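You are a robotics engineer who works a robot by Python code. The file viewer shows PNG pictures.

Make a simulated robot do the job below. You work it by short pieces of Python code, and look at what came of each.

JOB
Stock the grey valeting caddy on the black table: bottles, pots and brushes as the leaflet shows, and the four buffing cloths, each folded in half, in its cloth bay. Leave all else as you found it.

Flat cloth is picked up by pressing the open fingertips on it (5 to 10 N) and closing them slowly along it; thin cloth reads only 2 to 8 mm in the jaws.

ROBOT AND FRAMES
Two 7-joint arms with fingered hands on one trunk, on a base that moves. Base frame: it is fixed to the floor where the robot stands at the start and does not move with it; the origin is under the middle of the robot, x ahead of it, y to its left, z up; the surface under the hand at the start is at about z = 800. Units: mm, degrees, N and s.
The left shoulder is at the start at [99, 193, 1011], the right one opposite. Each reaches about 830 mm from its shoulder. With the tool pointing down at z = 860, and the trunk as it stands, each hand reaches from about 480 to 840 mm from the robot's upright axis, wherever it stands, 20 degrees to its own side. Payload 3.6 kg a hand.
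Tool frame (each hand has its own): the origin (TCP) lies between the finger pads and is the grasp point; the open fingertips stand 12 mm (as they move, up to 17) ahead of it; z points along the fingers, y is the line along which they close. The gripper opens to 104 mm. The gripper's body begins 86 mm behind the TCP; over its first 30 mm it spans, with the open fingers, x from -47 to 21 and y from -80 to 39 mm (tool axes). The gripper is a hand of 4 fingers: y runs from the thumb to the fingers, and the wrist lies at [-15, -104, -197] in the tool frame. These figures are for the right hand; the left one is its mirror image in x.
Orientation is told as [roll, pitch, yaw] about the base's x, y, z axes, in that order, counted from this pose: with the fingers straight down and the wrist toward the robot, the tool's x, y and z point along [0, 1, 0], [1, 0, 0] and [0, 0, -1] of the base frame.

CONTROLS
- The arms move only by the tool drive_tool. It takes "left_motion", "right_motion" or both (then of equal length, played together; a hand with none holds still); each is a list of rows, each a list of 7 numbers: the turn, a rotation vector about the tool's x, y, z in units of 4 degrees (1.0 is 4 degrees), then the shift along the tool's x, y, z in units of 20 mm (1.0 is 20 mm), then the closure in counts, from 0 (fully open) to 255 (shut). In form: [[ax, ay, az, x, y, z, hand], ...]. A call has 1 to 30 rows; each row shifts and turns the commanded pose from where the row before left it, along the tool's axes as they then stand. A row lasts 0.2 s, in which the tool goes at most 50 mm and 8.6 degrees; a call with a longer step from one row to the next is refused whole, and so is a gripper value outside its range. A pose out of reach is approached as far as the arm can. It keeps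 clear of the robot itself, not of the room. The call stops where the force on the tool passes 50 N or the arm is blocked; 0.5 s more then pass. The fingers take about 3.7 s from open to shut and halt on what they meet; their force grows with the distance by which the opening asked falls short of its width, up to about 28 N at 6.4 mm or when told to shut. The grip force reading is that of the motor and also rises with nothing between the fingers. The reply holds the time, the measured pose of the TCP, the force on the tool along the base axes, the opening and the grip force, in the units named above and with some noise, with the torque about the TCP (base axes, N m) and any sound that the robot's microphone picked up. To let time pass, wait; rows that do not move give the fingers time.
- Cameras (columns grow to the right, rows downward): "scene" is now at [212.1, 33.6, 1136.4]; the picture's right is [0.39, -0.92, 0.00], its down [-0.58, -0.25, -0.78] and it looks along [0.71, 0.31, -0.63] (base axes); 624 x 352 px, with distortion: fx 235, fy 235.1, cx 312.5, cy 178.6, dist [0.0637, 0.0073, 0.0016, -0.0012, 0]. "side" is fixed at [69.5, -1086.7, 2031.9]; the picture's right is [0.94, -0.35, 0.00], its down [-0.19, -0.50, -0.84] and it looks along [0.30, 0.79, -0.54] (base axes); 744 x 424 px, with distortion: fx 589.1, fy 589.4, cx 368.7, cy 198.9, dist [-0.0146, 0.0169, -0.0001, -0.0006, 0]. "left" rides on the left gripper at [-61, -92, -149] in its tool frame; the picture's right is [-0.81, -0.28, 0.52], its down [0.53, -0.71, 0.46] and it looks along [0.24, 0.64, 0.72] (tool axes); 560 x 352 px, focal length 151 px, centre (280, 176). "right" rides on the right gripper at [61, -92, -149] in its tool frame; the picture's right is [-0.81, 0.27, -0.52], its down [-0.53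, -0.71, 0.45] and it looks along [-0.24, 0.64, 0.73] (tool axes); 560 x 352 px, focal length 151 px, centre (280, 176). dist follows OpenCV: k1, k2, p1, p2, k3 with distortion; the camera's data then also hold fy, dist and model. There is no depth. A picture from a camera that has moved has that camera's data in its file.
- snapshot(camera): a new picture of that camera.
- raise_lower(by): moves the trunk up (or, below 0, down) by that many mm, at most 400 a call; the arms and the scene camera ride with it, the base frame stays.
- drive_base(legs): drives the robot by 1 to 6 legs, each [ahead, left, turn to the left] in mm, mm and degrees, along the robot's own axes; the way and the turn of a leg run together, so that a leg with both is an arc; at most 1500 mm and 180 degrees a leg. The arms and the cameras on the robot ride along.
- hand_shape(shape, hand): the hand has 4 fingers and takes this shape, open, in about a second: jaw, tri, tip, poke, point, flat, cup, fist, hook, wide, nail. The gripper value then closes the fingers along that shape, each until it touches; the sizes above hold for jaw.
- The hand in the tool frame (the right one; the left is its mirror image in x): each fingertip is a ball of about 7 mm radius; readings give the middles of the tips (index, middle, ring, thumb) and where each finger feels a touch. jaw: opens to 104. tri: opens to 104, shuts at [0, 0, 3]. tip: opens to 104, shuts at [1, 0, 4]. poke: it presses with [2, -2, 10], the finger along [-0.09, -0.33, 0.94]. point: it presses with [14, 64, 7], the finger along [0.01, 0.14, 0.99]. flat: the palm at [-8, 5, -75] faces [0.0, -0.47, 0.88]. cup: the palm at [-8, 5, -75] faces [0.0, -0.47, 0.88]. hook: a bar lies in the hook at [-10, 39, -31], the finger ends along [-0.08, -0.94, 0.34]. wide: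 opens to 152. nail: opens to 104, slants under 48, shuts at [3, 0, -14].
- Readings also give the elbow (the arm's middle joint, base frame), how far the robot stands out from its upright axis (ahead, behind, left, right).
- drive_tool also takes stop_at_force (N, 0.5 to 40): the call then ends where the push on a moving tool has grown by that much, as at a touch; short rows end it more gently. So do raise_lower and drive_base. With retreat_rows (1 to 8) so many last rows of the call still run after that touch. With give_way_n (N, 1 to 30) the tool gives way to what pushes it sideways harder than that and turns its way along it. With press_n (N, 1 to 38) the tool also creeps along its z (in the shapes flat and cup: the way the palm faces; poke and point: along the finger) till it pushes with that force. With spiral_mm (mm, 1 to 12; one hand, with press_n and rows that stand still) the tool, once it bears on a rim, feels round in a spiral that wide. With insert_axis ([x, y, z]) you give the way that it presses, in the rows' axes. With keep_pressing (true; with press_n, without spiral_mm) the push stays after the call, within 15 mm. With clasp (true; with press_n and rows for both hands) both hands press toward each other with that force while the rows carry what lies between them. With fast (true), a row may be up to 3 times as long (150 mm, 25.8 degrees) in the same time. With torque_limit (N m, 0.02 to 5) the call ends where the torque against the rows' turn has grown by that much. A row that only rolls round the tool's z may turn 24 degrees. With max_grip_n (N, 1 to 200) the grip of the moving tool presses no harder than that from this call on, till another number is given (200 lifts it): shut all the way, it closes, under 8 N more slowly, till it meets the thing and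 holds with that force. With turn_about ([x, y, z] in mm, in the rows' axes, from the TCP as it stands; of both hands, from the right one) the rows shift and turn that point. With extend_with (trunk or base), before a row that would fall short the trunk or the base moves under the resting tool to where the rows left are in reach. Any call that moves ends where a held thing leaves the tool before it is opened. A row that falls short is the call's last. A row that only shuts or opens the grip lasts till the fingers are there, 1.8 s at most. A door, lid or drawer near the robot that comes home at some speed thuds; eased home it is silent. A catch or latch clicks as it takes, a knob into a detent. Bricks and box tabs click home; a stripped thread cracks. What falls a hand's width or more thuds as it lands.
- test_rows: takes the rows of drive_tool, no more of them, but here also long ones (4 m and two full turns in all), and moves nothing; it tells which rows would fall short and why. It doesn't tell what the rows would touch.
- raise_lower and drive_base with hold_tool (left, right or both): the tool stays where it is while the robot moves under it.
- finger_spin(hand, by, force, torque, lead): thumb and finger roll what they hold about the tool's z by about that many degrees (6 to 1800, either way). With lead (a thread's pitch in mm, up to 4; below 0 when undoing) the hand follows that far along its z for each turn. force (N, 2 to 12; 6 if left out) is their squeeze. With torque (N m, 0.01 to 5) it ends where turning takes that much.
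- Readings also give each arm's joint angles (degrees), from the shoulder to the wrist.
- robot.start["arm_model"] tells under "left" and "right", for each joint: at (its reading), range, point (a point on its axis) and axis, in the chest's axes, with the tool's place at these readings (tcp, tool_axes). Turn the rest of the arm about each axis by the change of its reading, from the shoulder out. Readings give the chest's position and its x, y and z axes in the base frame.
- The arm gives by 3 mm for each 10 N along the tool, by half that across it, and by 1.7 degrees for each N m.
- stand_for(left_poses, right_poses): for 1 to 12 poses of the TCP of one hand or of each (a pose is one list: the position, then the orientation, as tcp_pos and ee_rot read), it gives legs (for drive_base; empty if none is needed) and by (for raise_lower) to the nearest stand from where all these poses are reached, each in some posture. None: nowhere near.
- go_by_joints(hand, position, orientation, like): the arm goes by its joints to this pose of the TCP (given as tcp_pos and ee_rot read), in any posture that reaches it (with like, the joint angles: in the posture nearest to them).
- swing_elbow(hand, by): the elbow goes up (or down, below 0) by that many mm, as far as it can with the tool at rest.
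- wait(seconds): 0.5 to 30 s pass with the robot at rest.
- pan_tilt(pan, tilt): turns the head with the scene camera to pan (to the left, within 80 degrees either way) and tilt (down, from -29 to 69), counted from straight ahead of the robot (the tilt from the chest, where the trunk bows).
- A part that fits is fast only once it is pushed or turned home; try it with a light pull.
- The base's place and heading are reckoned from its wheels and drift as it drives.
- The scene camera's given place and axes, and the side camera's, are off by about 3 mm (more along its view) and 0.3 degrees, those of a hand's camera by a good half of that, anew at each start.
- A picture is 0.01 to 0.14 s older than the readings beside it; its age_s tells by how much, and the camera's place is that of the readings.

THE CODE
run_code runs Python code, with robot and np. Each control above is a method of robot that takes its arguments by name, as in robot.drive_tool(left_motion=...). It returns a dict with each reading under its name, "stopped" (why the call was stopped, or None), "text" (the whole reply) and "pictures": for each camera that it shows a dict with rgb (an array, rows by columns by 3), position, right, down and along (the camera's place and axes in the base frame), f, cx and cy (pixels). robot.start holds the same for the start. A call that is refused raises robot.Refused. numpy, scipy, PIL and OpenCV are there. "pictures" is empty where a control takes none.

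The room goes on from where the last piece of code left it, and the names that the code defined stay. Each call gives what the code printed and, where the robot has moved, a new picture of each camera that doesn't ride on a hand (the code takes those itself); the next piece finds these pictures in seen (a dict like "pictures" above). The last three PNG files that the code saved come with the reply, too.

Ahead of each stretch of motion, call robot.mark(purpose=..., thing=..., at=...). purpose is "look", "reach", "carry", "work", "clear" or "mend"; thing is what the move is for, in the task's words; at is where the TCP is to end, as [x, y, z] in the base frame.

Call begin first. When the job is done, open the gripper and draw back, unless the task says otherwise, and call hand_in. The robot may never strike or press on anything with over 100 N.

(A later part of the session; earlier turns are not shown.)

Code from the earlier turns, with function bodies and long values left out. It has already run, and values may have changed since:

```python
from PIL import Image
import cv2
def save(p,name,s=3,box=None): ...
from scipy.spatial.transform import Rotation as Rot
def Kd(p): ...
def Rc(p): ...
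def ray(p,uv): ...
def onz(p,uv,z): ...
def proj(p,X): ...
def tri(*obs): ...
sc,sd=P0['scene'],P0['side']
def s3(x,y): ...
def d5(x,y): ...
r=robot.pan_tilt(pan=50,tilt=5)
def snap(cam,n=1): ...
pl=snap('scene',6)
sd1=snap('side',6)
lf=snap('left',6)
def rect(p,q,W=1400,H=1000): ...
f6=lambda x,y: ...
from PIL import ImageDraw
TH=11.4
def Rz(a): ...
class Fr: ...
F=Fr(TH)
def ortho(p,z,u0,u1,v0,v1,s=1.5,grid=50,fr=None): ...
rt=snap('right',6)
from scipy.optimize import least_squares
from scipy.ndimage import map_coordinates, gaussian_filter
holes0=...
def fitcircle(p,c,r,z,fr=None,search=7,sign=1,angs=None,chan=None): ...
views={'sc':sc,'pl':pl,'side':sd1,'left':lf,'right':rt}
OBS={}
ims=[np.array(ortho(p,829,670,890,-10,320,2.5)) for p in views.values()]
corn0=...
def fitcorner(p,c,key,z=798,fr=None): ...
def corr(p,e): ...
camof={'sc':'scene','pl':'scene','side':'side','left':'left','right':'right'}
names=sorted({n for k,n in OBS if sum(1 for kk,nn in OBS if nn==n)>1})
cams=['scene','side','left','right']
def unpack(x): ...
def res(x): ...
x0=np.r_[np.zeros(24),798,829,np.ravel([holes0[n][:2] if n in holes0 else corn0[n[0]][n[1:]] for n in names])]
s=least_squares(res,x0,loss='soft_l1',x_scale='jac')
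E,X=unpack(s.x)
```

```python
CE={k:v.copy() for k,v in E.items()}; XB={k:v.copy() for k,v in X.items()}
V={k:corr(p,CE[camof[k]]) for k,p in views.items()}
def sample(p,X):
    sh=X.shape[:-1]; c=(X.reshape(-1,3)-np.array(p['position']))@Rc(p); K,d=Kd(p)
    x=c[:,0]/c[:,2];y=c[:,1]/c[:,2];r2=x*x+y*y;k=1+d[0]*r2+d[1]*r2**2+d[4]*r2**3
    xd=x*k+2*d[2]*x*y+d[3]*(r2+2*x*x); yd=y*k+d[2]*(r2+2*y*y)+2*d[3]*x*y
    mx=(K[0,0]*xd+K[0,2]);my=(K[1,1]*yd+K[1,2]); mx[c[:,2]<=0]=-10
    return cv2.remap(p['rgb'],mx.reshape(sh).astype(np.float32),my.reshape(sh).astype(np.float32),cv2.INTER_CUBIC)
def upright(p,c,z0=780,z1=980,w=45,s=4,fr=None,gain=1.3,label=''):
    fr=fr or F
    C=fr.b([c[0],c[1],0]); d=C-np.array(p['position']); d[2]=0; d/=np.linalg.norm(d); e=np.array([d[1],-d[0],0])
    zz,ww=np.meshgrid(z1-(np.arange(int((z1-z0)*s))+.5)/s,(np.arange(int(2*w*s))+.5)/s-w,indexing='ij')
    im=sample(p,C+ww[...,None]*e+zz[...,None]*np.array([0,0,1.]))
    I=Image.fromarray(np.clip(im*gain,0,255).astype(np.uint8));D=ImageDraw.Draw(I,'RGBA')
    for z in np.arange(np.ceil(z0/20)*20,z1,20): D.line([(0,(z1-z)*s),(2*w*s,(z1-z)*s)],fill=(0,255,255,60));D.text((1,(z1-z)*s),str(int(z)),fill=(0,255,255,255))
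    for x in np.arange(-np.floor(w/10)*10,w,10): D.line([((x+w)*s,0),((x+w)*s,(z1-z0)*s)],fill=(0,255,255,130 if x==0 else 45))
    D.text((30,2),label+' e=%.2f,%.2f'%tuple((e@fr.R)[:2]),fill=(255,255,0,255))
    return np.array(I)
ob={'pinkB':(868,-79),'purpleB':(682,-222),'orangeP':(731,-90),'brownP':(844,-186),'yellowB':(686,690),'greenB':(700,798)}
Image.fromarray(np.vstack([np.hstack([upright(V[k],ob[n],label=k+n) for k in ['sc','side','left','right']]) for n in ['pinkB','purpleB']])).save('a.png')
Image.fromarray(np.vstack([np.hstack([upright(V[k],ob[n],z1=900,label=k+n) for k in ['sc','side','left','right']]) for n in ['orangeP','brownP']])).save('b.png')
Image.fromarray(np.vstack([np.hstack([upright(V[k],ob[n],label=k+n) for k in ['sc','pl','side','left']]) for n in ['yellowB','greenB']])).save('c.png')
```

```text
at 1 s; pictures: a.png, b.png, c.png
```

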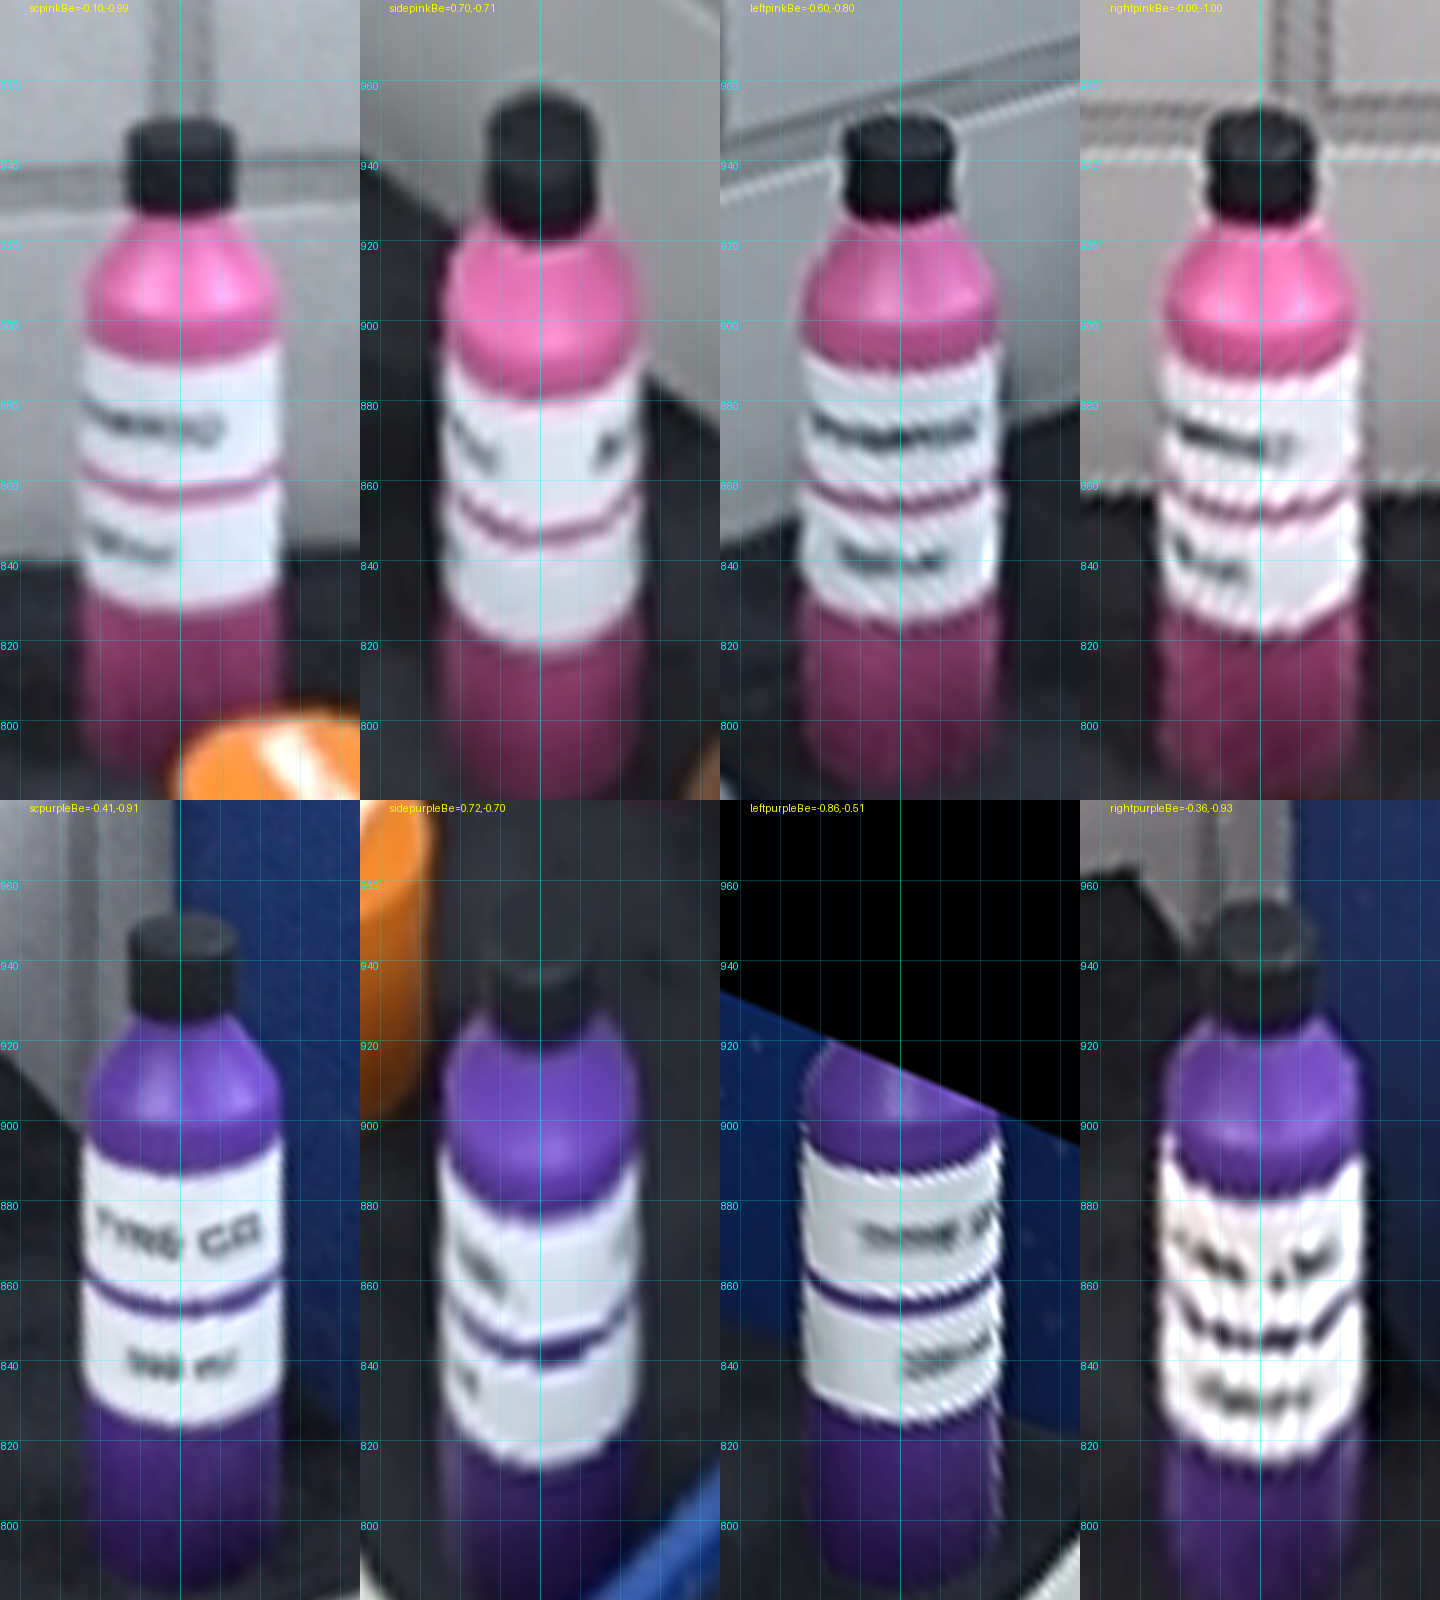

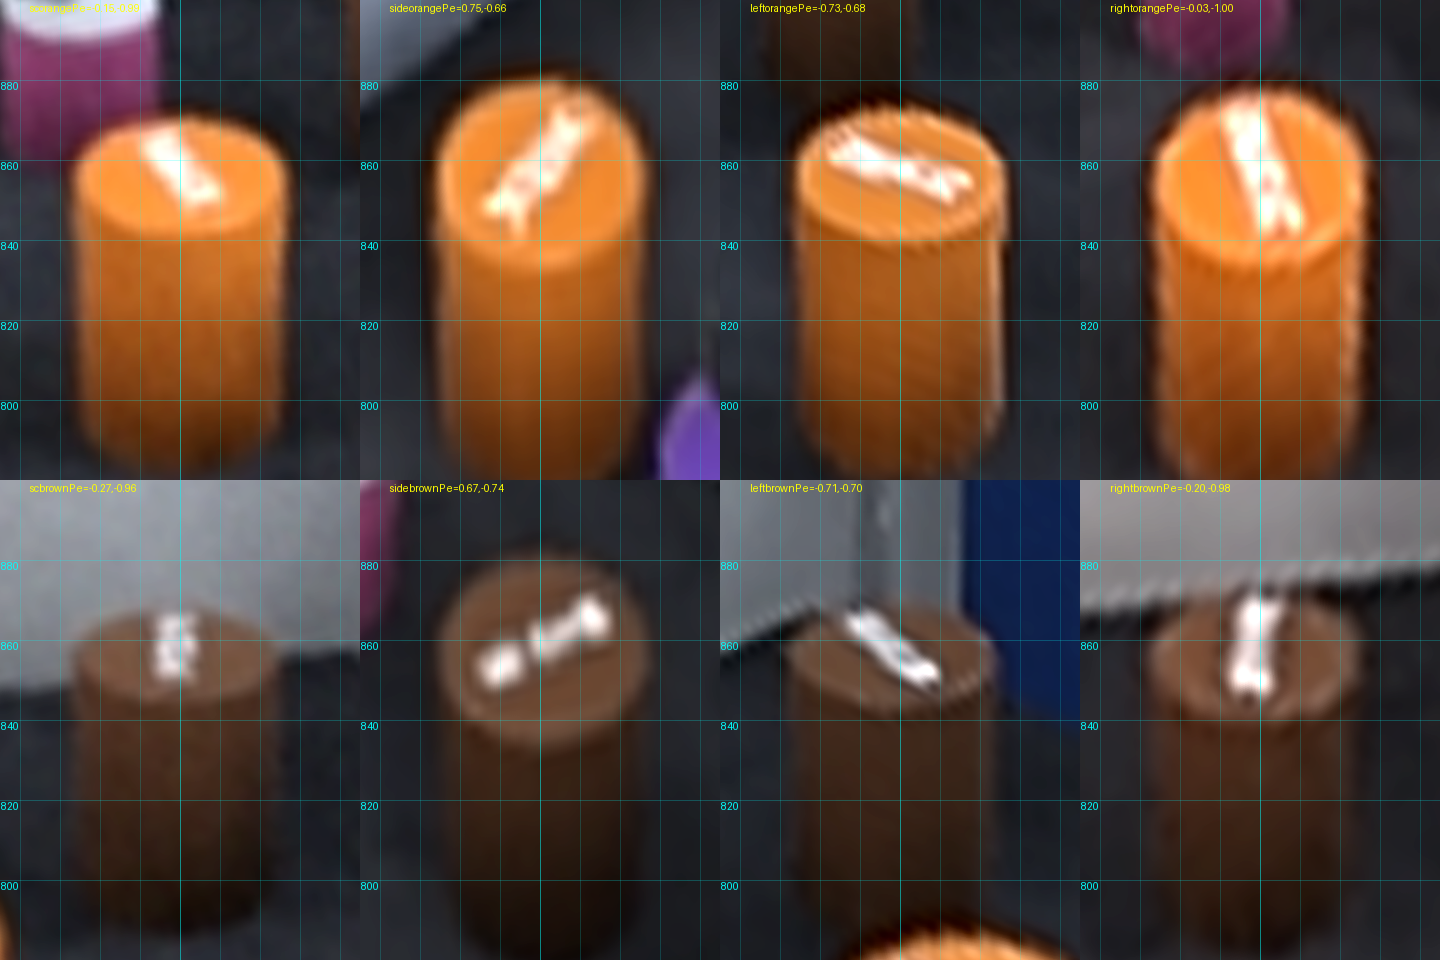

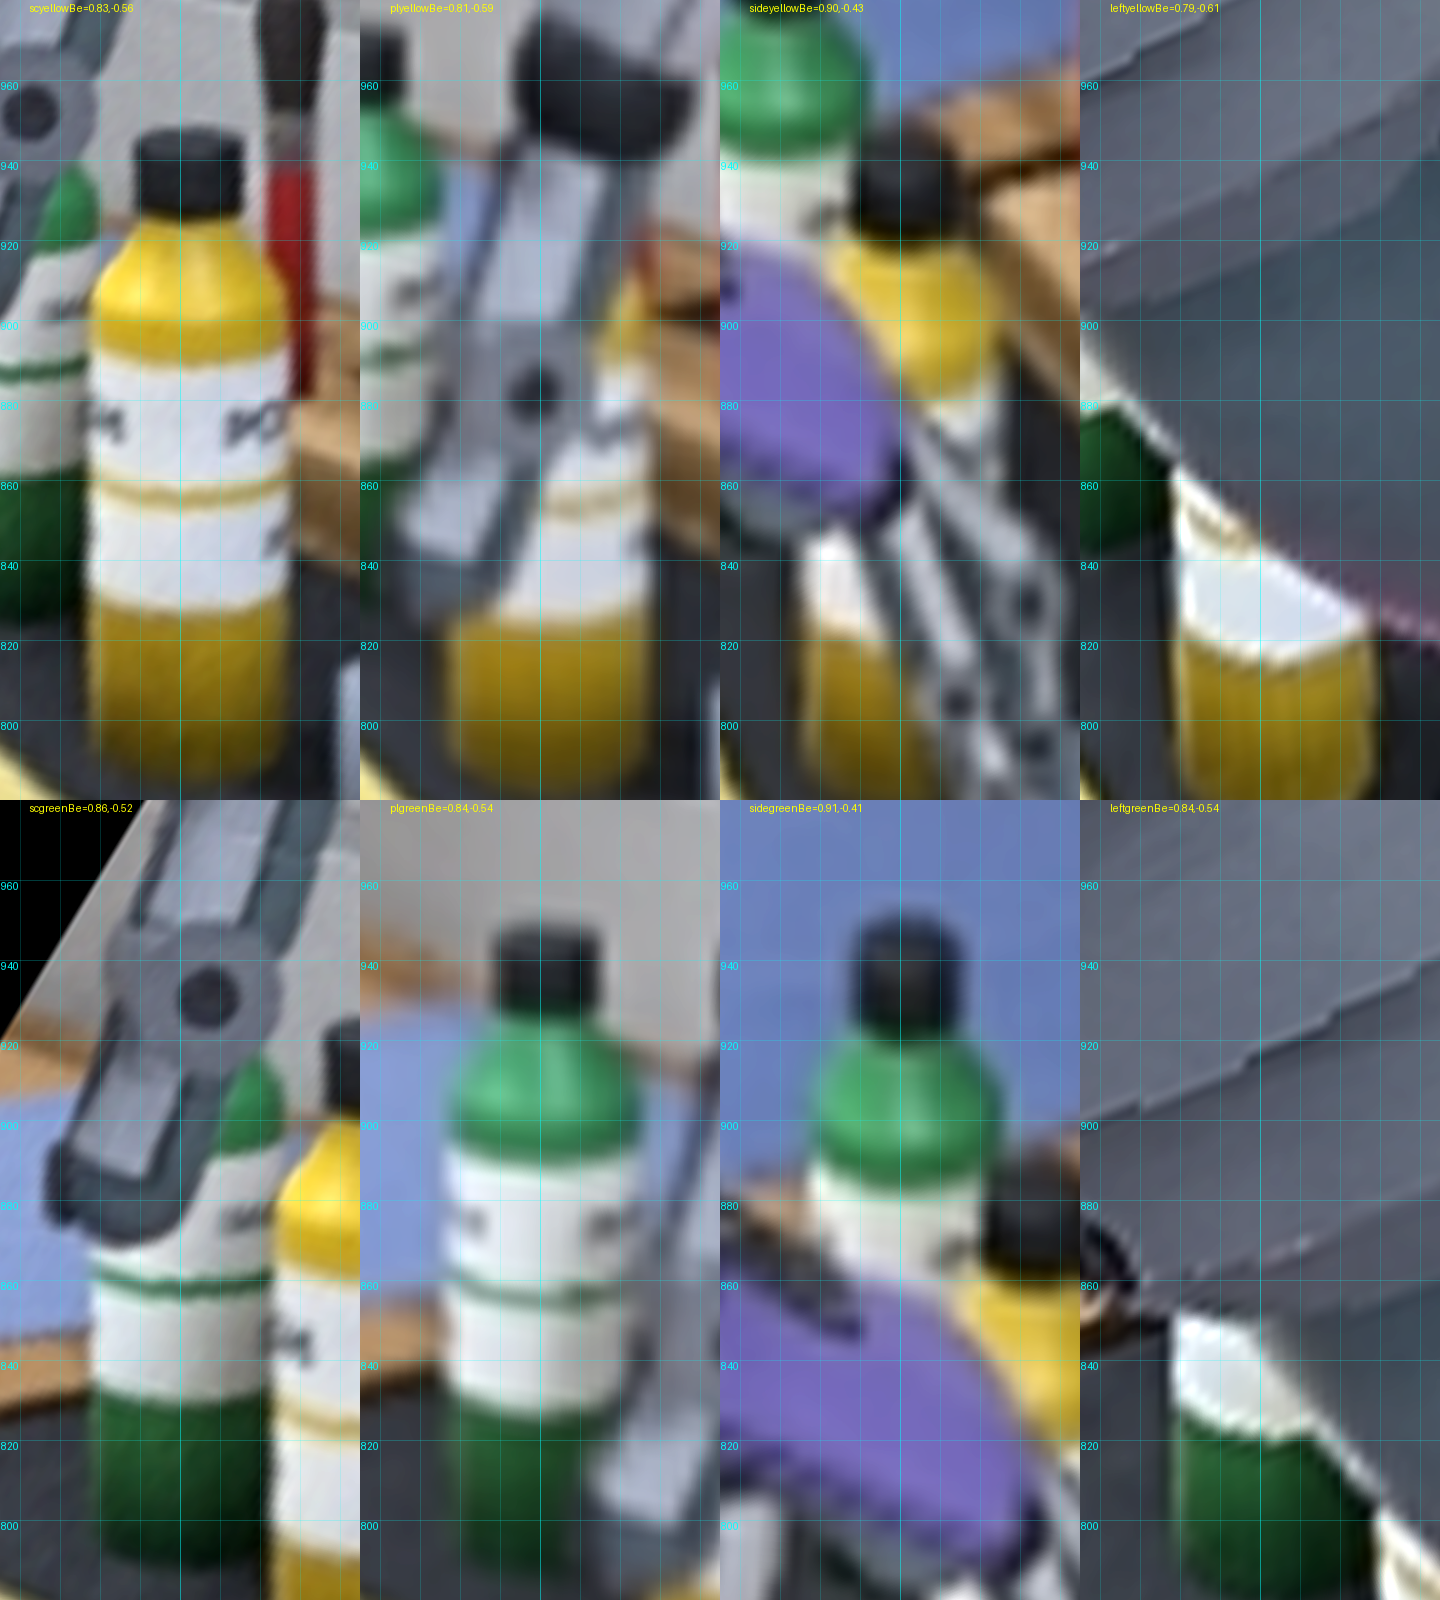

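```python
np.set_printoptions(precision=1,suppress=True)
def tt(n,*obs):
    X,e=tri(*[(V[k],uv) for k,uv in obs]); print(n,F.t(X),e)
tt('shelf FR bottom',('side',f6(541,876)),('pl',s3(1102,533)),('left',s3(606,207)))
tt('shelf FR top',('side',f6(541,846)),('pl',s3(1102,513)),('left',s3(578,172)))
tt('shelf BR bottom',('side',f6(878,775)),('pl',s3(1187,519)))
tt('cab back top',('sc',s3(1518,190)),('right',s3(976,304)))
tt('brush R top',('sc',s3(318,189)),('pl',s3(831,659)))
tt('brush R base',('sc',s3(385,324)),('pl',s3(831,754)),('side',d5(437,305)))
tt('brush M base',('sc',s3(328,317)),('pl',s3(800,743)),('side',d5(400,273)))
tt('brush L base',('sc',s3(275,310)),('side',d5(364,241)))
tt('brush L top',('sc',s3(187,175)),('side',d5(356,106)))
tt('brush M top',('sc',s3(251,182)),('side',d5(395,134)))
tt('caddy NL top',('sc',s3(343,381)),('pl',s3(792,803)),('left',s3(661,699)))
tt('caddy FL top',('sc',s3(487,304)),('pl',s3(910,748)),('side',d5(545,322)))
tt('caddy NR top',('sc',s3(1044,458)),('side',d5(808,838)),('left',s3(1115,293)),('right',s3(618,357)))
tt('caddy FR top',('sc',s3(1059,354)),('side',d5(1044,732)),('left',s3(984,257)),('right',s3(681,265)))
for z in (980,990,1000,1010): print(z,F.t(onz(V['side'],(450,359),z)),F.t(onz(V['side'],(544,312),z)))
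print('shelf left',F.t(onz(V['side'],f6(127,583),1135)))
ob={'bR':(826,722),'bM':(826,780),'bL':(826,838)}
Image.fromarray(np.hstack([upright(V[k],ob[n],z1=1000,w=30,label=k+n) for n in ob for k in ['sc','pl','side']])).save('a.png')
save(V['side'],'b.png',4,(330,250,744,424))
```

```text
shelf FR bottom [ 754.7  296.4 1138.8] [array([0.3, 0.2]), array([-0.8,  0.1]), array([-0. , -0.8])]
shelf FR top [ 753.3  295.1 1157.5] [array([0.2, 0.2]), array([-0.4, -0.5]), array([0.5, 0.3])]
shelf BR bottom [ 979.4  301.1 1138. ] [array([-0.3, -0.5]), array([0.4, 0.4])]
cab back top [ 985.4 -361.9  964.9] [array([0.7, 0.2]), array([-0.2, -0.3])]
brush R top [832.3 713.5 946.3] [array([-0.6,  0.4]), array([ 0.5, -0.3])]
brush R base [810.7 693.7 829.1] [array([0.2, 0.2]), array([ 0.1, -0. ]), array([-0.1, -0.1])]
brush M base [809.  752.7 830.3] [array([0.7, 0.3]), array([-0. , -0.1]), array([-0.3, -0.2])]
brush L base [807.7 809.7 832.4] [array([0.2, 0. ]), array([-0.1, -0.1])]
brush L top [809.1 811.6 954.4] [array([-0.6, -0.2]), array([0.2, 0.1])]
brush M top [812.9 754.4 953.4] [array([-0.5, -0.1]), array([0.2, 0.1])]
caddy NL top [677.2 607.3 840.8] [array([ 0.2, -0.2]), array([ 0.4, -0.1]), array([-0. ,  0.6])]
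caddy FL top [856.7 604.3 843.8] [array([ 1.7, -0.3]), array([-1. ,  0.1]), array([-0.2, -0. ])]
caddy NR top [679.5   5.2 841.7] [array([-0.8, -0.1]), array([-0.4,  0.1]), array([0.1, 0.4]), array([ 1.2, -0.2])]
caddy FR top [865.9   6.6 842.2] [array([-0.3,  0.1]), array([0. , 0.1]), array([-0.1, -0.3]), array([-0. ,  0.1])]
980 [ 514.8 -373.7  980. ] [ 815.2 -379.2  980. ]
990 [ 508.5 -380.4  990. ] [ 806.  -385.9  990. ]
1000 [ 502.2 -387.2 1000. ] [ 796.8 -392.6 1000. ]
1010 [ 495.9 -393.9 1010. ] [ 787.7 -399.2 1010. ]
shelf left [ 748.3  761.7 1135. ]
at 1 s; pictures: b.png
```

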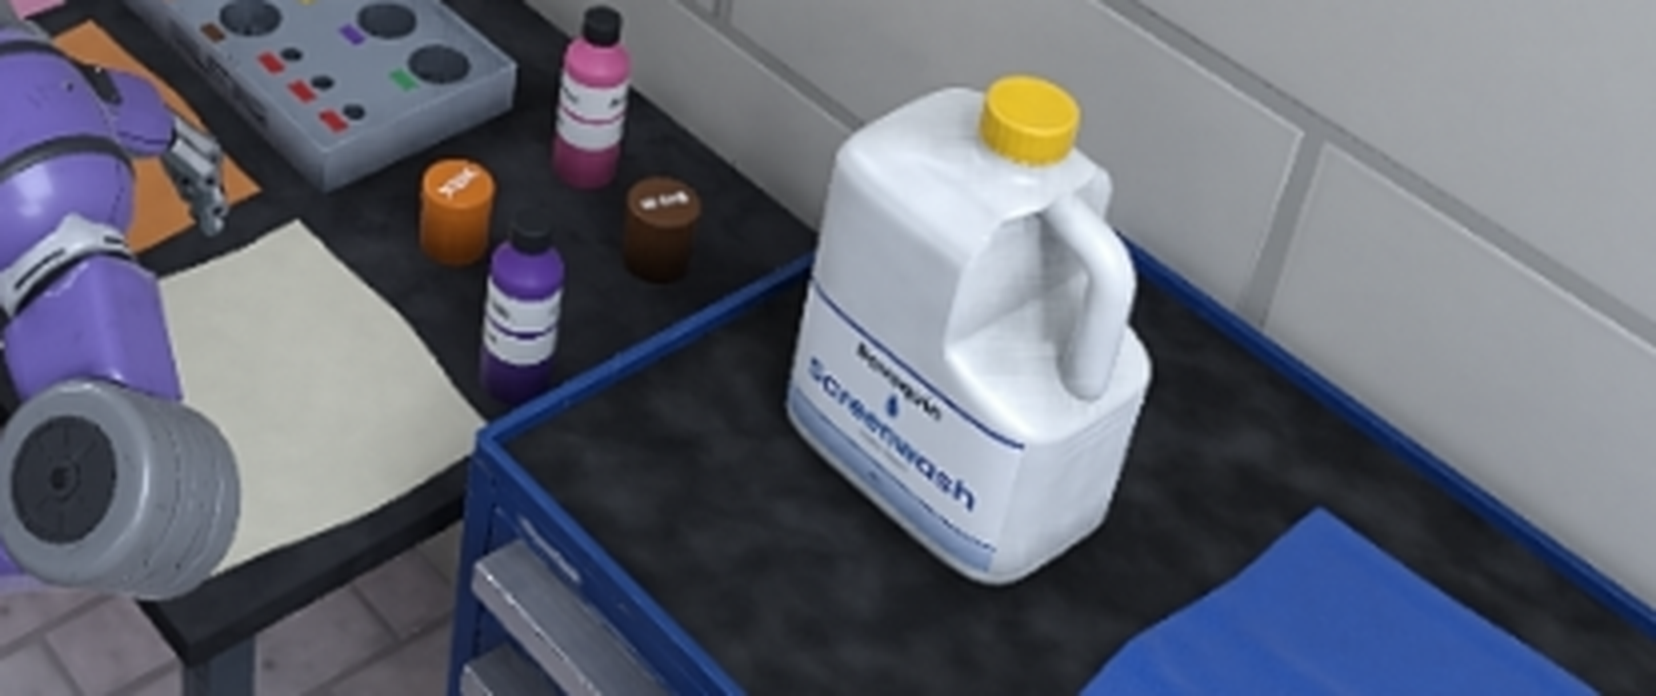

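```python
R0=np.array([[0,1,0],[1,0,0],[0,0,-1.]]).T
def R_of(rpy): return Rot.from_euler('xyz',rpy,degrees=True).as_matrix()@R0
def rpy_of(R): return Rot.from_matrix(R@R0.T).as_euler('xyz',degrees=True)
def Rx(a): return Rot.from_euler('x',a,degrees=True).as_matrix()
def Ry(a): return Rot.from_euler('y',a,degrees=True).as_matrix()
def TR(yaw=0,pitch=0,roll=0):  # orientation in the table frame
    return Rz(yaw)@Ry(pitch)@Rx(roll)@R0
def pose6(p,R): return [*map(float,F.b(p)),*map(float,rpy_of(F.R@R))]
AM=robot.start['arm_model']
def fk(h,q):
    m=AM[h];T=np.eye(4);pts=[]
    for i in range(7):
        a=np.array(m['axis'][i]);a=a/np.linalg.norm(a);c=np.array(m['point'][i])
        pts.append(T[:3,:3]@c+T[:3,3])
        R=Rot.from_rotvec(a*np.radians(q[i]-m['at'][i])).as_matrix();M=np.eye(4);M[:3,:3]=R;M[:3,3]=c-R@c;T=T@M
    return T[:3,:3]@np.array(m['tcp'])+T[:3,3],T[:3,:3]@np.array(m['tool_axes']).T,np.array(pts)
# side grasp: fingers along heading az, tilted down by tilt, index up
def SR(h,az,tilt):
    z=np.array([np.cos(np.radians(az))*np.cos(np.radians(tilt)),np.sin(np.radians(az))*np.cos(np.radians(tilt)),-np.sin(np.radians(tilt))])
    y=np.array([-np.sin(np.radians(az)),np.cos(np.radians(az)),0])*(1 if h=='left' else -1)
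    return np.array([np.cross(y,z),y,z]).T
Lp=[pose6((688,688,937),TR(0)),pose6((702,797,937),TR(10)),pose6((824,189,990),TR(0)),pose6((825,52,990),TR(-20)),pose6((825,52,937),TR(-20)),pose6((808,810,890),SR('left',0,25)),pose6((733,41,890),SR('left',-60,25))]
Rp=[pose6((868,-79,937),TR(0)),pose6((682,-222,937),TR(-10)),pose6((823,257,990),TR(30)),pose6((844,-186,845),TR(0)),pose6((731,254,845),TR(55))]
o=robot.stand_for(left_poses=Lp,right_poses=Rp);print(o)
print(robot.test_rows(right_motion=[[0,0,0,0,10,5,0]]))
```

```text
{'stopped': None, 'text': 'legs: [[300.0, 225.0, 0.0]]\nby: 100.0', 'legs': [[300.0, 225.0, 0.0]], 'by': 100.0, 'pictures': {}}
{'stopped': None, 'text': 'every row is in reach\nright fingertips at the last pose, as now bent (base frame): [[671.0, -69.0, 939.0], [672.0, -86.0, 938.0], [672.0, -103.0, 942.0], [554.0, -75.0, 941.0]]', 'every row is in reach': '', 'right fingertips at the last pose, as now bent (base frame)': [[671.0, -69.0, 939.0], [672.0, -86.0, 938.0], [672.0, -103.0, 942.0], [554.0, -75.0, 941.0]], 'pictures': {}}
at 1 s; pictures: scene, side
```

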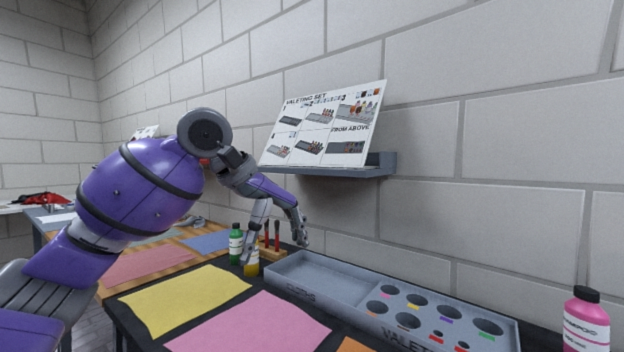

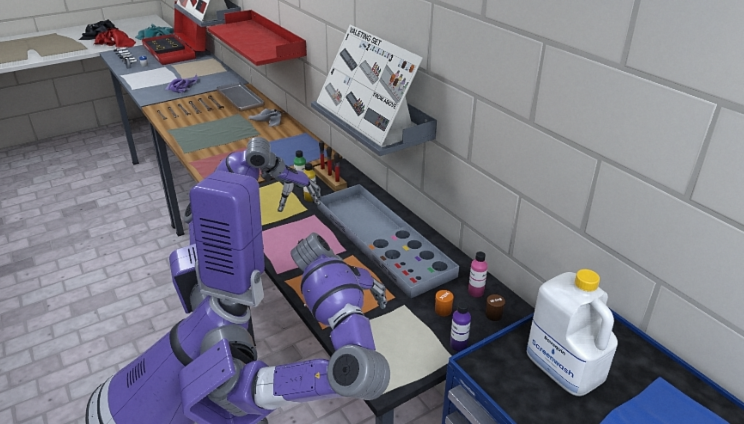

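```python
CH0=np.array(robot.start['chest position'])-np.array([2.5,-1.3,0]);CA0=np.array(robot.start['chest axes']).T
def ik(h,p,R,cp,cR,q0,w=0.03):
    rg=np.array(AM[h]['range']);pc=cR.T@(np.array(p)-cp);Rcx=cR.T@R
    def f(q):
        a,b,_=fk(h,q); return np.r_[a-pc,Rot.from_matrix(b@Rcx.T).as_rotvec()*200,w*(q-q0)]
    s=least_squares(f,np.clip(q0,rg[:,0]+1,rg[:,1]-1),bounds=(rg[:,0],rg[:,1]),max_nfev=60)
    q=s.x; pts=fk(h,q)[2]@cR.T+cp
    return q,np.linalg.norm(s.fun[:6]),np.min(np.minimum(q-rg[:,0],rg[:,1]-q)),pts
Lt=[((688,688,937),TR(0)),((702,797,937),TR(10)),((824,189,990),TR(-10)),((825,52,990),TR(-25)),((825,52,937),TR(-25)),((808,810,890),SR('left',0,25)),((733,41,890),SR('left',-60,25))]
Rt=[((868,-79,937),TR(0)),((682,-222,937),TR(-10)),((823,257,990),TR(30)),((844,-186,845),TR(-10)),((731,254,845),TR(55))]
for st in [(200,250,0),(240,250,0),(240,250,100)]:
    print(st)
    cp=CH0+np.array(st)
    for h,L in (('left',Lt),('right',Rt)):
        q=np.array(AM[h]['at'])
        for p,R in L:
            q,e,m,pts=ik(h,p,R,cp,CA0,q); print(' ',h,p,'err %.1f margin %.0f'%(e,m),q.round(),'elb',pts[3].round(),'wr',pts[5].round())
```

```text
(200, 250, 0)
  left (688, 688, 937) err 0.0 margin 37 [ 31.  90.  29. 107.  86. -77.  17.] elb [ 323.  756. 1021.] wr [ 583.  703. 1134.]
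  left (702, 797, 937) err 0.0 margin 42 [ 29.  93.  28.  87.  87. -73.   8.] elb [ 326.  755. 1038.] wr [ 596.  794. 1134.]
  left (824, 189, 990) err 83.8 margin 0 [-33. 147.  90. 102.  73. -62.  65.] elb [ 557.  589. 1105.] wr [ 680.  331. 1149.]
  left (825, 52, 990) err 166.7 margin 0 [-38. 147.  90. 107.  67. -42.  63.] elb [ 565.  589. 1081.] wr [ 671.  322. 1109.]
  left (825, 52, 937) err 163.6 margin 0 [-45. 147.  90. 108.  60. -42.  64.] elb [ 571.  589. 1050.] wr [ 675.  320. 1065.]
  left (808, 810, 890) err 0.1 margin 10 [-56.  93.  84. 102.  16. -54. 161.] elb [ 341.  754. 1006.] wr [623. 706. 960.]
  left (733, 41, 890) err 114.9 margin 0 [-66. 147.  90. 125.   7. -54. 158.] elb [566. 589. 949.] wr [586. 301. 944.]
  right (868, -79, 937) err 0.0 margin 16 [ 138.   54.  -84.   77. -102.   72. -156.] elb [ 498. -177. 1053.] wr [ 763.  -94. 1134.]
  right (682, -222, 937) err 0.0 margin 14 [ 141.   92.  -80.  105.  -99.   78. -158.] elb [ 313. -254. 1021.] wr [ 576. -219. 1134.]
  right (823, 257, 990) err 0.0 margin 23 [ 143.   23.  -81.   81.  -96.   75. -149.] elb [ 583.  -34. 1097.] wr [ 740.  192. 1187.]
  right (844, -186, 845) err 0.0 margin 17 [ 130.   66.  -88.   77. -105.   60. -155.] elb [ 451. -213. 1020.] wr [ 738. -183. 1042.]
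  right (731, 254, 845) err 0.0 margin 11 [ 129.   36.  -87.  108.  -99.   58. -161.] elb [ 564. -103. 1023.] wr [ 683.  160. 1042.]
(240, 250, 0)
  left (688, 688, 937) err 0.0 margin 23 [ 38.  77.  36. 113.  80. -92.  15.] elb [360. 752. 957.] wr [ 583.  703. 1134.]
  left (702, 797, 937) err 0.0 margin 27 [ 37.  80.  35.  94.  76. -88.   6.] elb [360. 754. 972.] wr [ 596.  794. 1134.]
  left (824, 189, 990) err 0.0 margin 0 [ 117.   -3.  -40.   86.   33. -115.   42.] elb [646. 409. 980.] wr [ 724.  222. 1187.]
  left (825, 52, 990) err 0.0 margin 3 [125. -20. -43.  59.  34. -98.  32.] elb [ 623.  318. 1021.] wr [ 737.  110. 1187.]
  left (825, 52, 937) err 0.0 margin 5 [117. -18. -47.  66.  32. -96.  34.] elb [625. 328. 980.] wr [ 737.  110. 1134.]
  left (808, 810, 890) err 0.0 margin 31 [ 72.   8.  48. 110.  -2. -70.  54.] elb [525. 509. 771.] wr [623. 705. 960.]
  left (733, 41, 890) err 0.0 margin 0 [ 52. -23. -50. 116. -33. -77.  92.] elb [426. 301. 747.] wr [550. 149. 960.]
  right (868, -79, 937) err 0.0 margin 21 [ 139.   61.  -84.   89. -102.   74. -151.] elb [ 508. -201. 1050.] wr [ 763.  -94. 1134.]
  right (682, -222, 937) err 0.0 margin 14 [ 143.   99.  -80.  111.  -97.   80. -158.] elb [ 317. -254. 1012.] wr [ 576. -219. 1134.]
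  right (823, 257, 990) err 0.0 margin 26 [ 144.   26.  -81.   92.  -96.   76. -142.] elb [ 614.  -55. 1102.] wr [ 740.  192. 1187.]
  right (844, -186, 845) err 0.0 margin 21 [ 132.   73.  -90.   89. -106.   61. -151.] elb [ 454. -231. 1021.] wr [ 738. -183. 1042.]
  right (731, 254, 845) err 0.0 margin 19 [ 131.   39.  -88.  117. -102.   58. -153.] elb [ 596. -116. 1029.] wr [ 683.  160. 1042.]
(240, 250, 100)
  left (688, 688, 937) err 0.0 margin 26 [ 27.  63.  36. 118.  68. -87.  11.] elb [338. 730. 984.] wr [ 583.  703. 1134.]
  left (702, 797, 937) err 0.0 margin 33 [ 29.  67.  37.  98.  66. -82.   3.] elb [ 345.  738. 1003.] wr [ 596.  794. 1134.]
  left (824, 189, 990) err 0.1 margin 3 [  98.   -6.  -36.   94.   15. -112.   34.] elb [616. 393. 980.] wr [ 724.  222. 1187.]
  left (825, 52, 990) err 0.0 margin 1 [105. -22. -40.  69.  18. -97.  28.] elb [ 607.  312. 1026.] wr [ 737.  110. 1187.]
  left (825, 52, 937) err 0.0 margin 3 [ 99. -20. -43.  71.  15. -92.  29.] elb [598. 321. 992.] wr [ 737.  110. 1134.]
  left (808, 810, 890) err 0.0 margin 26 [ 62.   3.  51. 104.   4. -54.  53.] elb [482. 484. 837.] wr [623. 705. 960.]
  left (733, 41, 890) err 0.1 margin 0 [ 34. -23. -44. 109. -38. -53.  89.] elb [341. 303. 832.] wr [550. 149. 960.]
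  right (868, -79, 937) err 0.0 margin 26 [ 130.   64.  -90.   93. -108.   61. -146.] elb [ 498. -209. 1120.] wr [ 763.  -94. 1134.]
  right (682, -222, 937) err 0.0 margin 18 [ 131.  104.  -89.  116. -104.   61. -154.] elb [ 290. -251. 1109.] wr [ 576. -219. 1134.]
  right (823, 257, 990) err 0.0 margin 34 [ 136.   29.  -88.  100. -106.   67. -135.] elb [ 618.  -69. 1158.] wr [ 740.  192. 1187.]
  right (844, -186, 845) err 0.0 margin 27 [ 123.   72.  -97.   87. -112.   47. -145.] elb [ 458. -230. 1098.] wr [ 738. -183. 1042.]
  right (731, 254, 845) err 0.0 margin 23 [ 123.   39.  -98.  116. -116.   49. -149.] elb [ 597. -113. 1086.] wr [ 683.  160. 1042.]
at 1 s; pictures: none, as the robot has not moved
```

```python
def ikbest(h,p,R,cp,cR):
    rg=np.array(AM[h]['range']);pc=cR.T@(np.array(p)-cp);Rcx=cR.T@R;mid=rg.mean(1);half=(rg[:,1]-rg[:,0])/2
    def f(q):
        a,b,_=fk(h,q); return np.r_[a-pc,Rot.from_matrix(b@Rcx.T).as_rotvec()*200,3*np.exp(-(half-np.abs(q-mid))/15)]
    best=None
    for q0 in ([100,30,-50,90,30,-70,40],[50,50,30,100,60,-80,20]) if h=='left' else ([130,40,-80,100,-100,60,-140],):
        s=least_squares(f,q0,bounds=(rg[:,0],rg[:,1]),max_nfev=40)
        if best is None or s.cost<best.cost: best=s
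    q=best.x; return q,np.linalg.norm(best.fun[:6]),np.min(half-np.abs(q-mid)),fk(h,q)[2]@cR.T+cp
Lt=[((688,688,937),TR(15)),((702,797,937),TR(25)),((824,189,990),TR(-10)),((825,52,990),TR(-25)),((808,810,890),SR('left',15,25)),((808,810,930),TR(25,-10)),((733,41,890),SR('left',-75,25)),((733,41,890),TR(-35,-10))]
for st in [(220,130,0),(220,170,100)]:
    print(st)
    cp=CH0+np.array(st)
    for h,L in (('left',Lt),('right',Rt)):
        for p,R in L:
            q,e,m,pts=ikbest(h,p,R,cp,CA0); print(' ',h,p,'err %.1f margin %.0f'%(e,m),q.round(),'elb',pts[3].round(),'wr',pts[5].round())
for hz in (935,):
  print(robot.stand_for(left_poses=[pose6(*a) for a in Lt[:4]],right_poses=[pose6(*a) for a in Rt])['text'])
```

```text
(220, 130, 0)
  left (688, 688, 937) err 0.0 margin 29 [ 37.  82.  33.  92.  74. -86.  10.] elb [340. 635. 982.] wr [ 583.  675. 1134.]
  left (702, 797, 937) err 0.0 margin 31 [ 93.  79. -17.  64.  65. -84.  -2.] elb [387. 629. 996.] wr [ 601.  766. 1134.]
  left (824, 189, 990) err 0.0 margin 28 [141.  30. -77.  93.  74. -87.  52.] elb [ 589.  458. 1086.] wr [ 724.  222. 1187.]
  left (825, 52, 990) err 0.0 margin 30 [140.  11. -74.  78.  73. -83.  42.] elb [ 619.  354. 1085.] wr [ 737.  110. 1187.]
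  left (808, 810, 890) err 0.0 margin 54 [ 60.  46.  20.  85.  -2. -61. 107.] elb [422. 554. 827.] wr [656. 661. 960.]
  left (808, 810, 930) err 0.0 margin 42 [111.  62. -22.  44.  50. -71. -10.] elb [472. 595. 994.] wr [ 677.  766. 1106.]
  left (733, 41, 890) err 0.0 margin 13 [ 82.  26. -54. 131.  14. -70. 117.] elb [532. 439. 816.] wr [584. 193. 960.]
  left (733, 41, 890) err 0.0 margin 29 [128.  23. -80. 115.  55. -74.  61.] elb [ 615.  417. 1019.] wr [ 629.  132. 1066.]
  right (868, -79, 937) err 0.0 margin 35 [ 135.   47.  -79.   90. -110.   80. -137.] elb [ 549. -268. 1048.] wr [ 763.  -94. 1134.]
  right (682, -222, 937) err 0.0 margin 19 [ 121.   87.  -57.  125. -102.   86. -133.] elb [ 358. -372. 1023.] wr [ 576. -219. 1134.]
  right (823, 257, 990) err 0.0 margin 27 [ 141.    4.  -76.   70. -105.   79. -142.] elb [ 618.  -54. 1093.] wr [ 740.  192. 1187.]
  right (844, -186, 845) err 0.0 margin 40 [ 126.   62.  -82.   97. -117.   71. -132.] elb [ 488. -324. 1010.] wr [ 738. -183. 1042.]
  right (731, 254, 845) err 0.0 margin 27 [ 134.   17.  -92.  100. -104.   57. -145.] elb [ 621. -123. 1046.] wr [ 683.  160. 1042.]
(220, 170, 100)
  left (688, 688, 937) err 0.0 margin 38 [ 19.  72.  38. 105.  66. -77.  18.] elb [ 313.  666. 1030.] wr [ 583.  675. 1134.]
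  left (702, 797, 937) err 0.0 margin 42 [ 37.  76.  23.  81.  65. -73.  10.] elb [ 343.  669. 1046.] wr [ 601.  766. 1134.]
  left (824, 189, 990) err 0.0 margin 35 [133.  27. -84.  98.  64. -80.  62.] elb [ 604.  482. 1145.] wr [ 724.  222. 1187.]
  left (825, 52, 990) err 0.0 margin 30 [132.   7. -82.  80.  65. -74.  50.] elb [ 628.  374. 1141.] wr [ 737.  110. 1187.]
  left (808, 810, 890) err 0.0 margin 56 [ 52.  33.  23.  87. -14. -53. 112.] elb [407. 543. 871.] wr [656. 661. 960.]
  left (808, 810, 930) err 0.0 margin 51 [ 77.  63.  -5.  64.  50. -64.   3.] elb [ 432.  640. 1019.] wr [ 677.  766. 1106.]
  left (733, 41, 890) err 0.0 margin 24 [ 72.  21. -62. 120.  -3. -57. 120.] elb [496. 454. 871.] wr [584. 193. 960.]
  left (733, 41, 890) err 0.0 margin 34 [118.  16. -89. 110.  39. -69.  67.] elb [ 620.  421. 1063.] wr [ 629.  132. 1066.]
  right (868, -79, 937) err 0.0 margin 36 [ 127.   54.  -86.   94. -115.   66. -136.] elb [ 524. -256. 1114.] wr [ 763.  -94. 1134.]
  right (682, -222, 937) err 0.0 margin 19 [  96.   97.  -56.  125. -111.   62. -134.] elb [ 311. -334. 1134.] wr [ 576. -219. 1134.]
  right (823, 257, 990) err 0.0 margin 36 [ 133.   14.  -83.   85. -111.   71. -136.] elb [ 624.  -70. 1144.] wr [ 740.  192. 1187.]
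  right (844, -186, 845) err 0.0 margin 41 [ 120.   65.  -92.   92. -121.   54. -131.] elb [ 474. -291. 1089.] wr [ 738. -183. 1042.]
  right (731, 254, 845) err 0.0 margin 31 [ 130.   22. -105.  104. -115.   44. -141.] elb [ 616. -112. 1116.] wr [ 683.  160. 1042.]
legs: [[225.0, 300.0, 0.0]]
by: 0.0
at 1 s; pictures: scene, side
```

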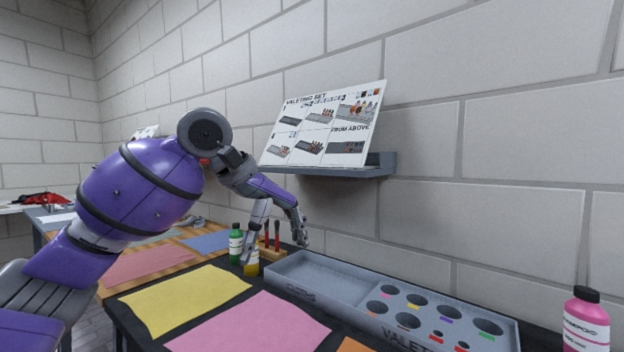

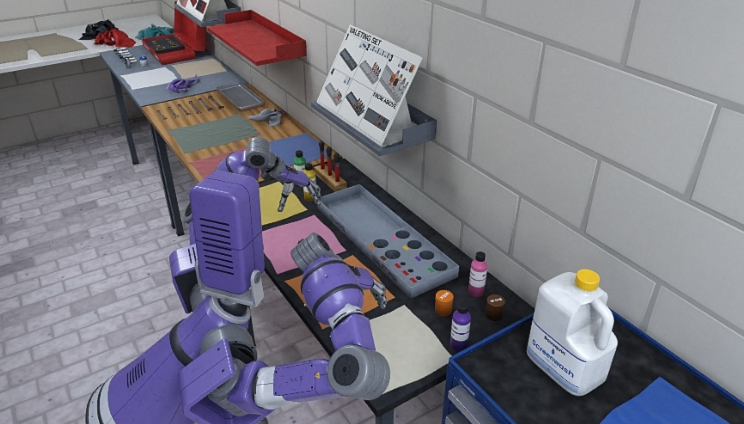

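```python
S=r  # last readings
def show(r,keys=('tcp_pos','ee_rot','contact_force','grip_width','grip_force','elbow','joint angles'),hands=('left','right')):
    print('t',r['time'],'stopped:',r['stopped'])
    for h in hands:
        print(' ',h,'T',F.t(r[h+'_tcp_pos']),'rpy',rpy_of(F.R.T@R_of(r[h+'_ee_rot'])),'F',np.array(r[h+'_contact_force'])@F.R,'w',r[h+'_grip_width'],'g',r[h+'_grip_force'],'elb',F.t(r[h+'_elbow']).round(),'q',np.round(r[h+'_joint angles']))
    std={'stopped','text','time','pictures','trunk travel left (down, up)','robot x, y, heading','stands out','chest position','chest axes','head pan, tilt'}
    for k in r:
        if k not in std and not any(k.endswith(x) for x in ('_tcp_pos','_ee_rot','_contact_force','_wrist_torque','_grip_width','_grip_force','_shape','_fingertips','_joint angles','_elbow')): print('   ',k,':',r[k])
robot.mark(purpose="reach",thing="pink bottle",at=[float(x) for x in F.b([626,37,1043])])
S=robot.drive_base(legs=[[201,131,12]]); print(S['text'])
S=robot.pan_tilt(pan=0,tilt=39)
S=robot.hand_shape(shape='tri',hand='right'); S=robot.hand_shape(shape='tri',hand='left')
print(S['text'])
```

```text
time: 3.5
left_tcp_pos: [492.5, 650.5, 1030.8]
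left_ee_rot: [-0.1, 0.0, 12.4]
left_contact_force: [0.3, 0.1, -0.3]
left_wrist_torque: [0.0, 0.01, 0.0]
left_grip_width: 103.8
left_grip_force: 0.1
left_shape: jaw
left_fingertips: [[-6.1, 57.4, 3.4], [10.8, 59.3, 4.0], [28.0, 59.4, 0.8], [0.6, -59.0, 1.6]]
left_joint angles: [44.4, 85.9, 42.7, 112.7, 91.6, -103.1, 20.6]
left_elbow: [198.0, 674.0, 1011.0]
right_tcp_pos: [607.6, 169.9, 1042.9]
right_ee_rot: [0.0, 0.2, 12.2]
right_contact_force: [0.1, 0.0, 0.2]
right_wrist_torque: [-0.01, 0.03, 0.0]
right_grip_width: 103.8
right_grip_force: 0.1
right_shape: jaw
right_fingertips: [[6.1, 57.8, 2.7], [-10.9, 59.0, 3.0], [-27.7, 59.1, 0.2], [-0.2, -59.8, 1.2]]
right_joint angles: [158.2, 38.5, -71.6, 125.3, -85.3, 104.7, -93.3]
right_elbow: [576.0, -135.0, 1153.0]
trunk travel left (down, up): [-239.0, 297.0]
robot x, y, heading: [187.7, 154.3, 12.0]
stands out: [490.0, 290.0, 570.0, 440.0]
chest position: [268.6, 172.4, 1023.6]
chest axes: [[0.7768, 0.1685, -0.6067], [-0.2121, 0.9773, -0.0001], [0.5929, 0.1288, 0.7949]]
head pan, tilt: [50.1, 5.1]
time: 6.9
left_tcp_pos: [492.5, 650.7, 1031.1]
left_ee_rot: [-0.1, 0.0, 12.4]
left_contact_force: [0.1, 0.2, -0.1]
left_wrist_torque: [-0.03, 0.0, -0.01]
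left_grip_width: 102.1
left_grip_force: 0.1
left_shape: tri
left_fingertips: [[-9.1, 59.0, 3.3], [9.1, 59.0, 3.5], [25.6, -7.7, -49.9], [0.6, -59.0, 1.6]]
left_joint angles: [44.4, 85.9, 42.7, 112.7, 91.6, -103.1, 20.6]
left_elbow: [198.0, 674.0, 1011.0]
right_tcp_pos: [607.6, 170.0, 1043.1]
right_ee_rot: [0.0, 0.1, 12.2]
right_contact_force: [-0.1, -0.2, 0.5]
right_wrist_torque: [0.01, 0.01, 0.01]
right_grip_width: 102.1
right_grip_force: 0.0
right_shape: tri
right_fingertips: [[9.1, 57.5, 2.7], [-9.3, 59.1, 3.7], [-24.7, -6.4, -54.8], [0.0, -60.5, 1.9]]
right_joint angles: [158.2, 38.5, -71.6, 125.3, -85.3, 104.7, -93.3]
right_elbow: [576.0, -134.0, 1153.0]
trunk travel left (down, up): [-239.0, 297.0]
robot x, y, heading: [188.0, 154.6, 12.1]
stands out: [490.0, 290.0, 570.0, 440.0]
chest position: [268.6, 172.5, 1023.6]
chest axes: [[0.777, 0.1688, -0.6064], [-0.2122, 0.9772, 0.0], [0.5926, 0.1287, 0.7951]]
head pan, tilt: [0.1, 38.9]
at 7 s; pictures: scene, side
```

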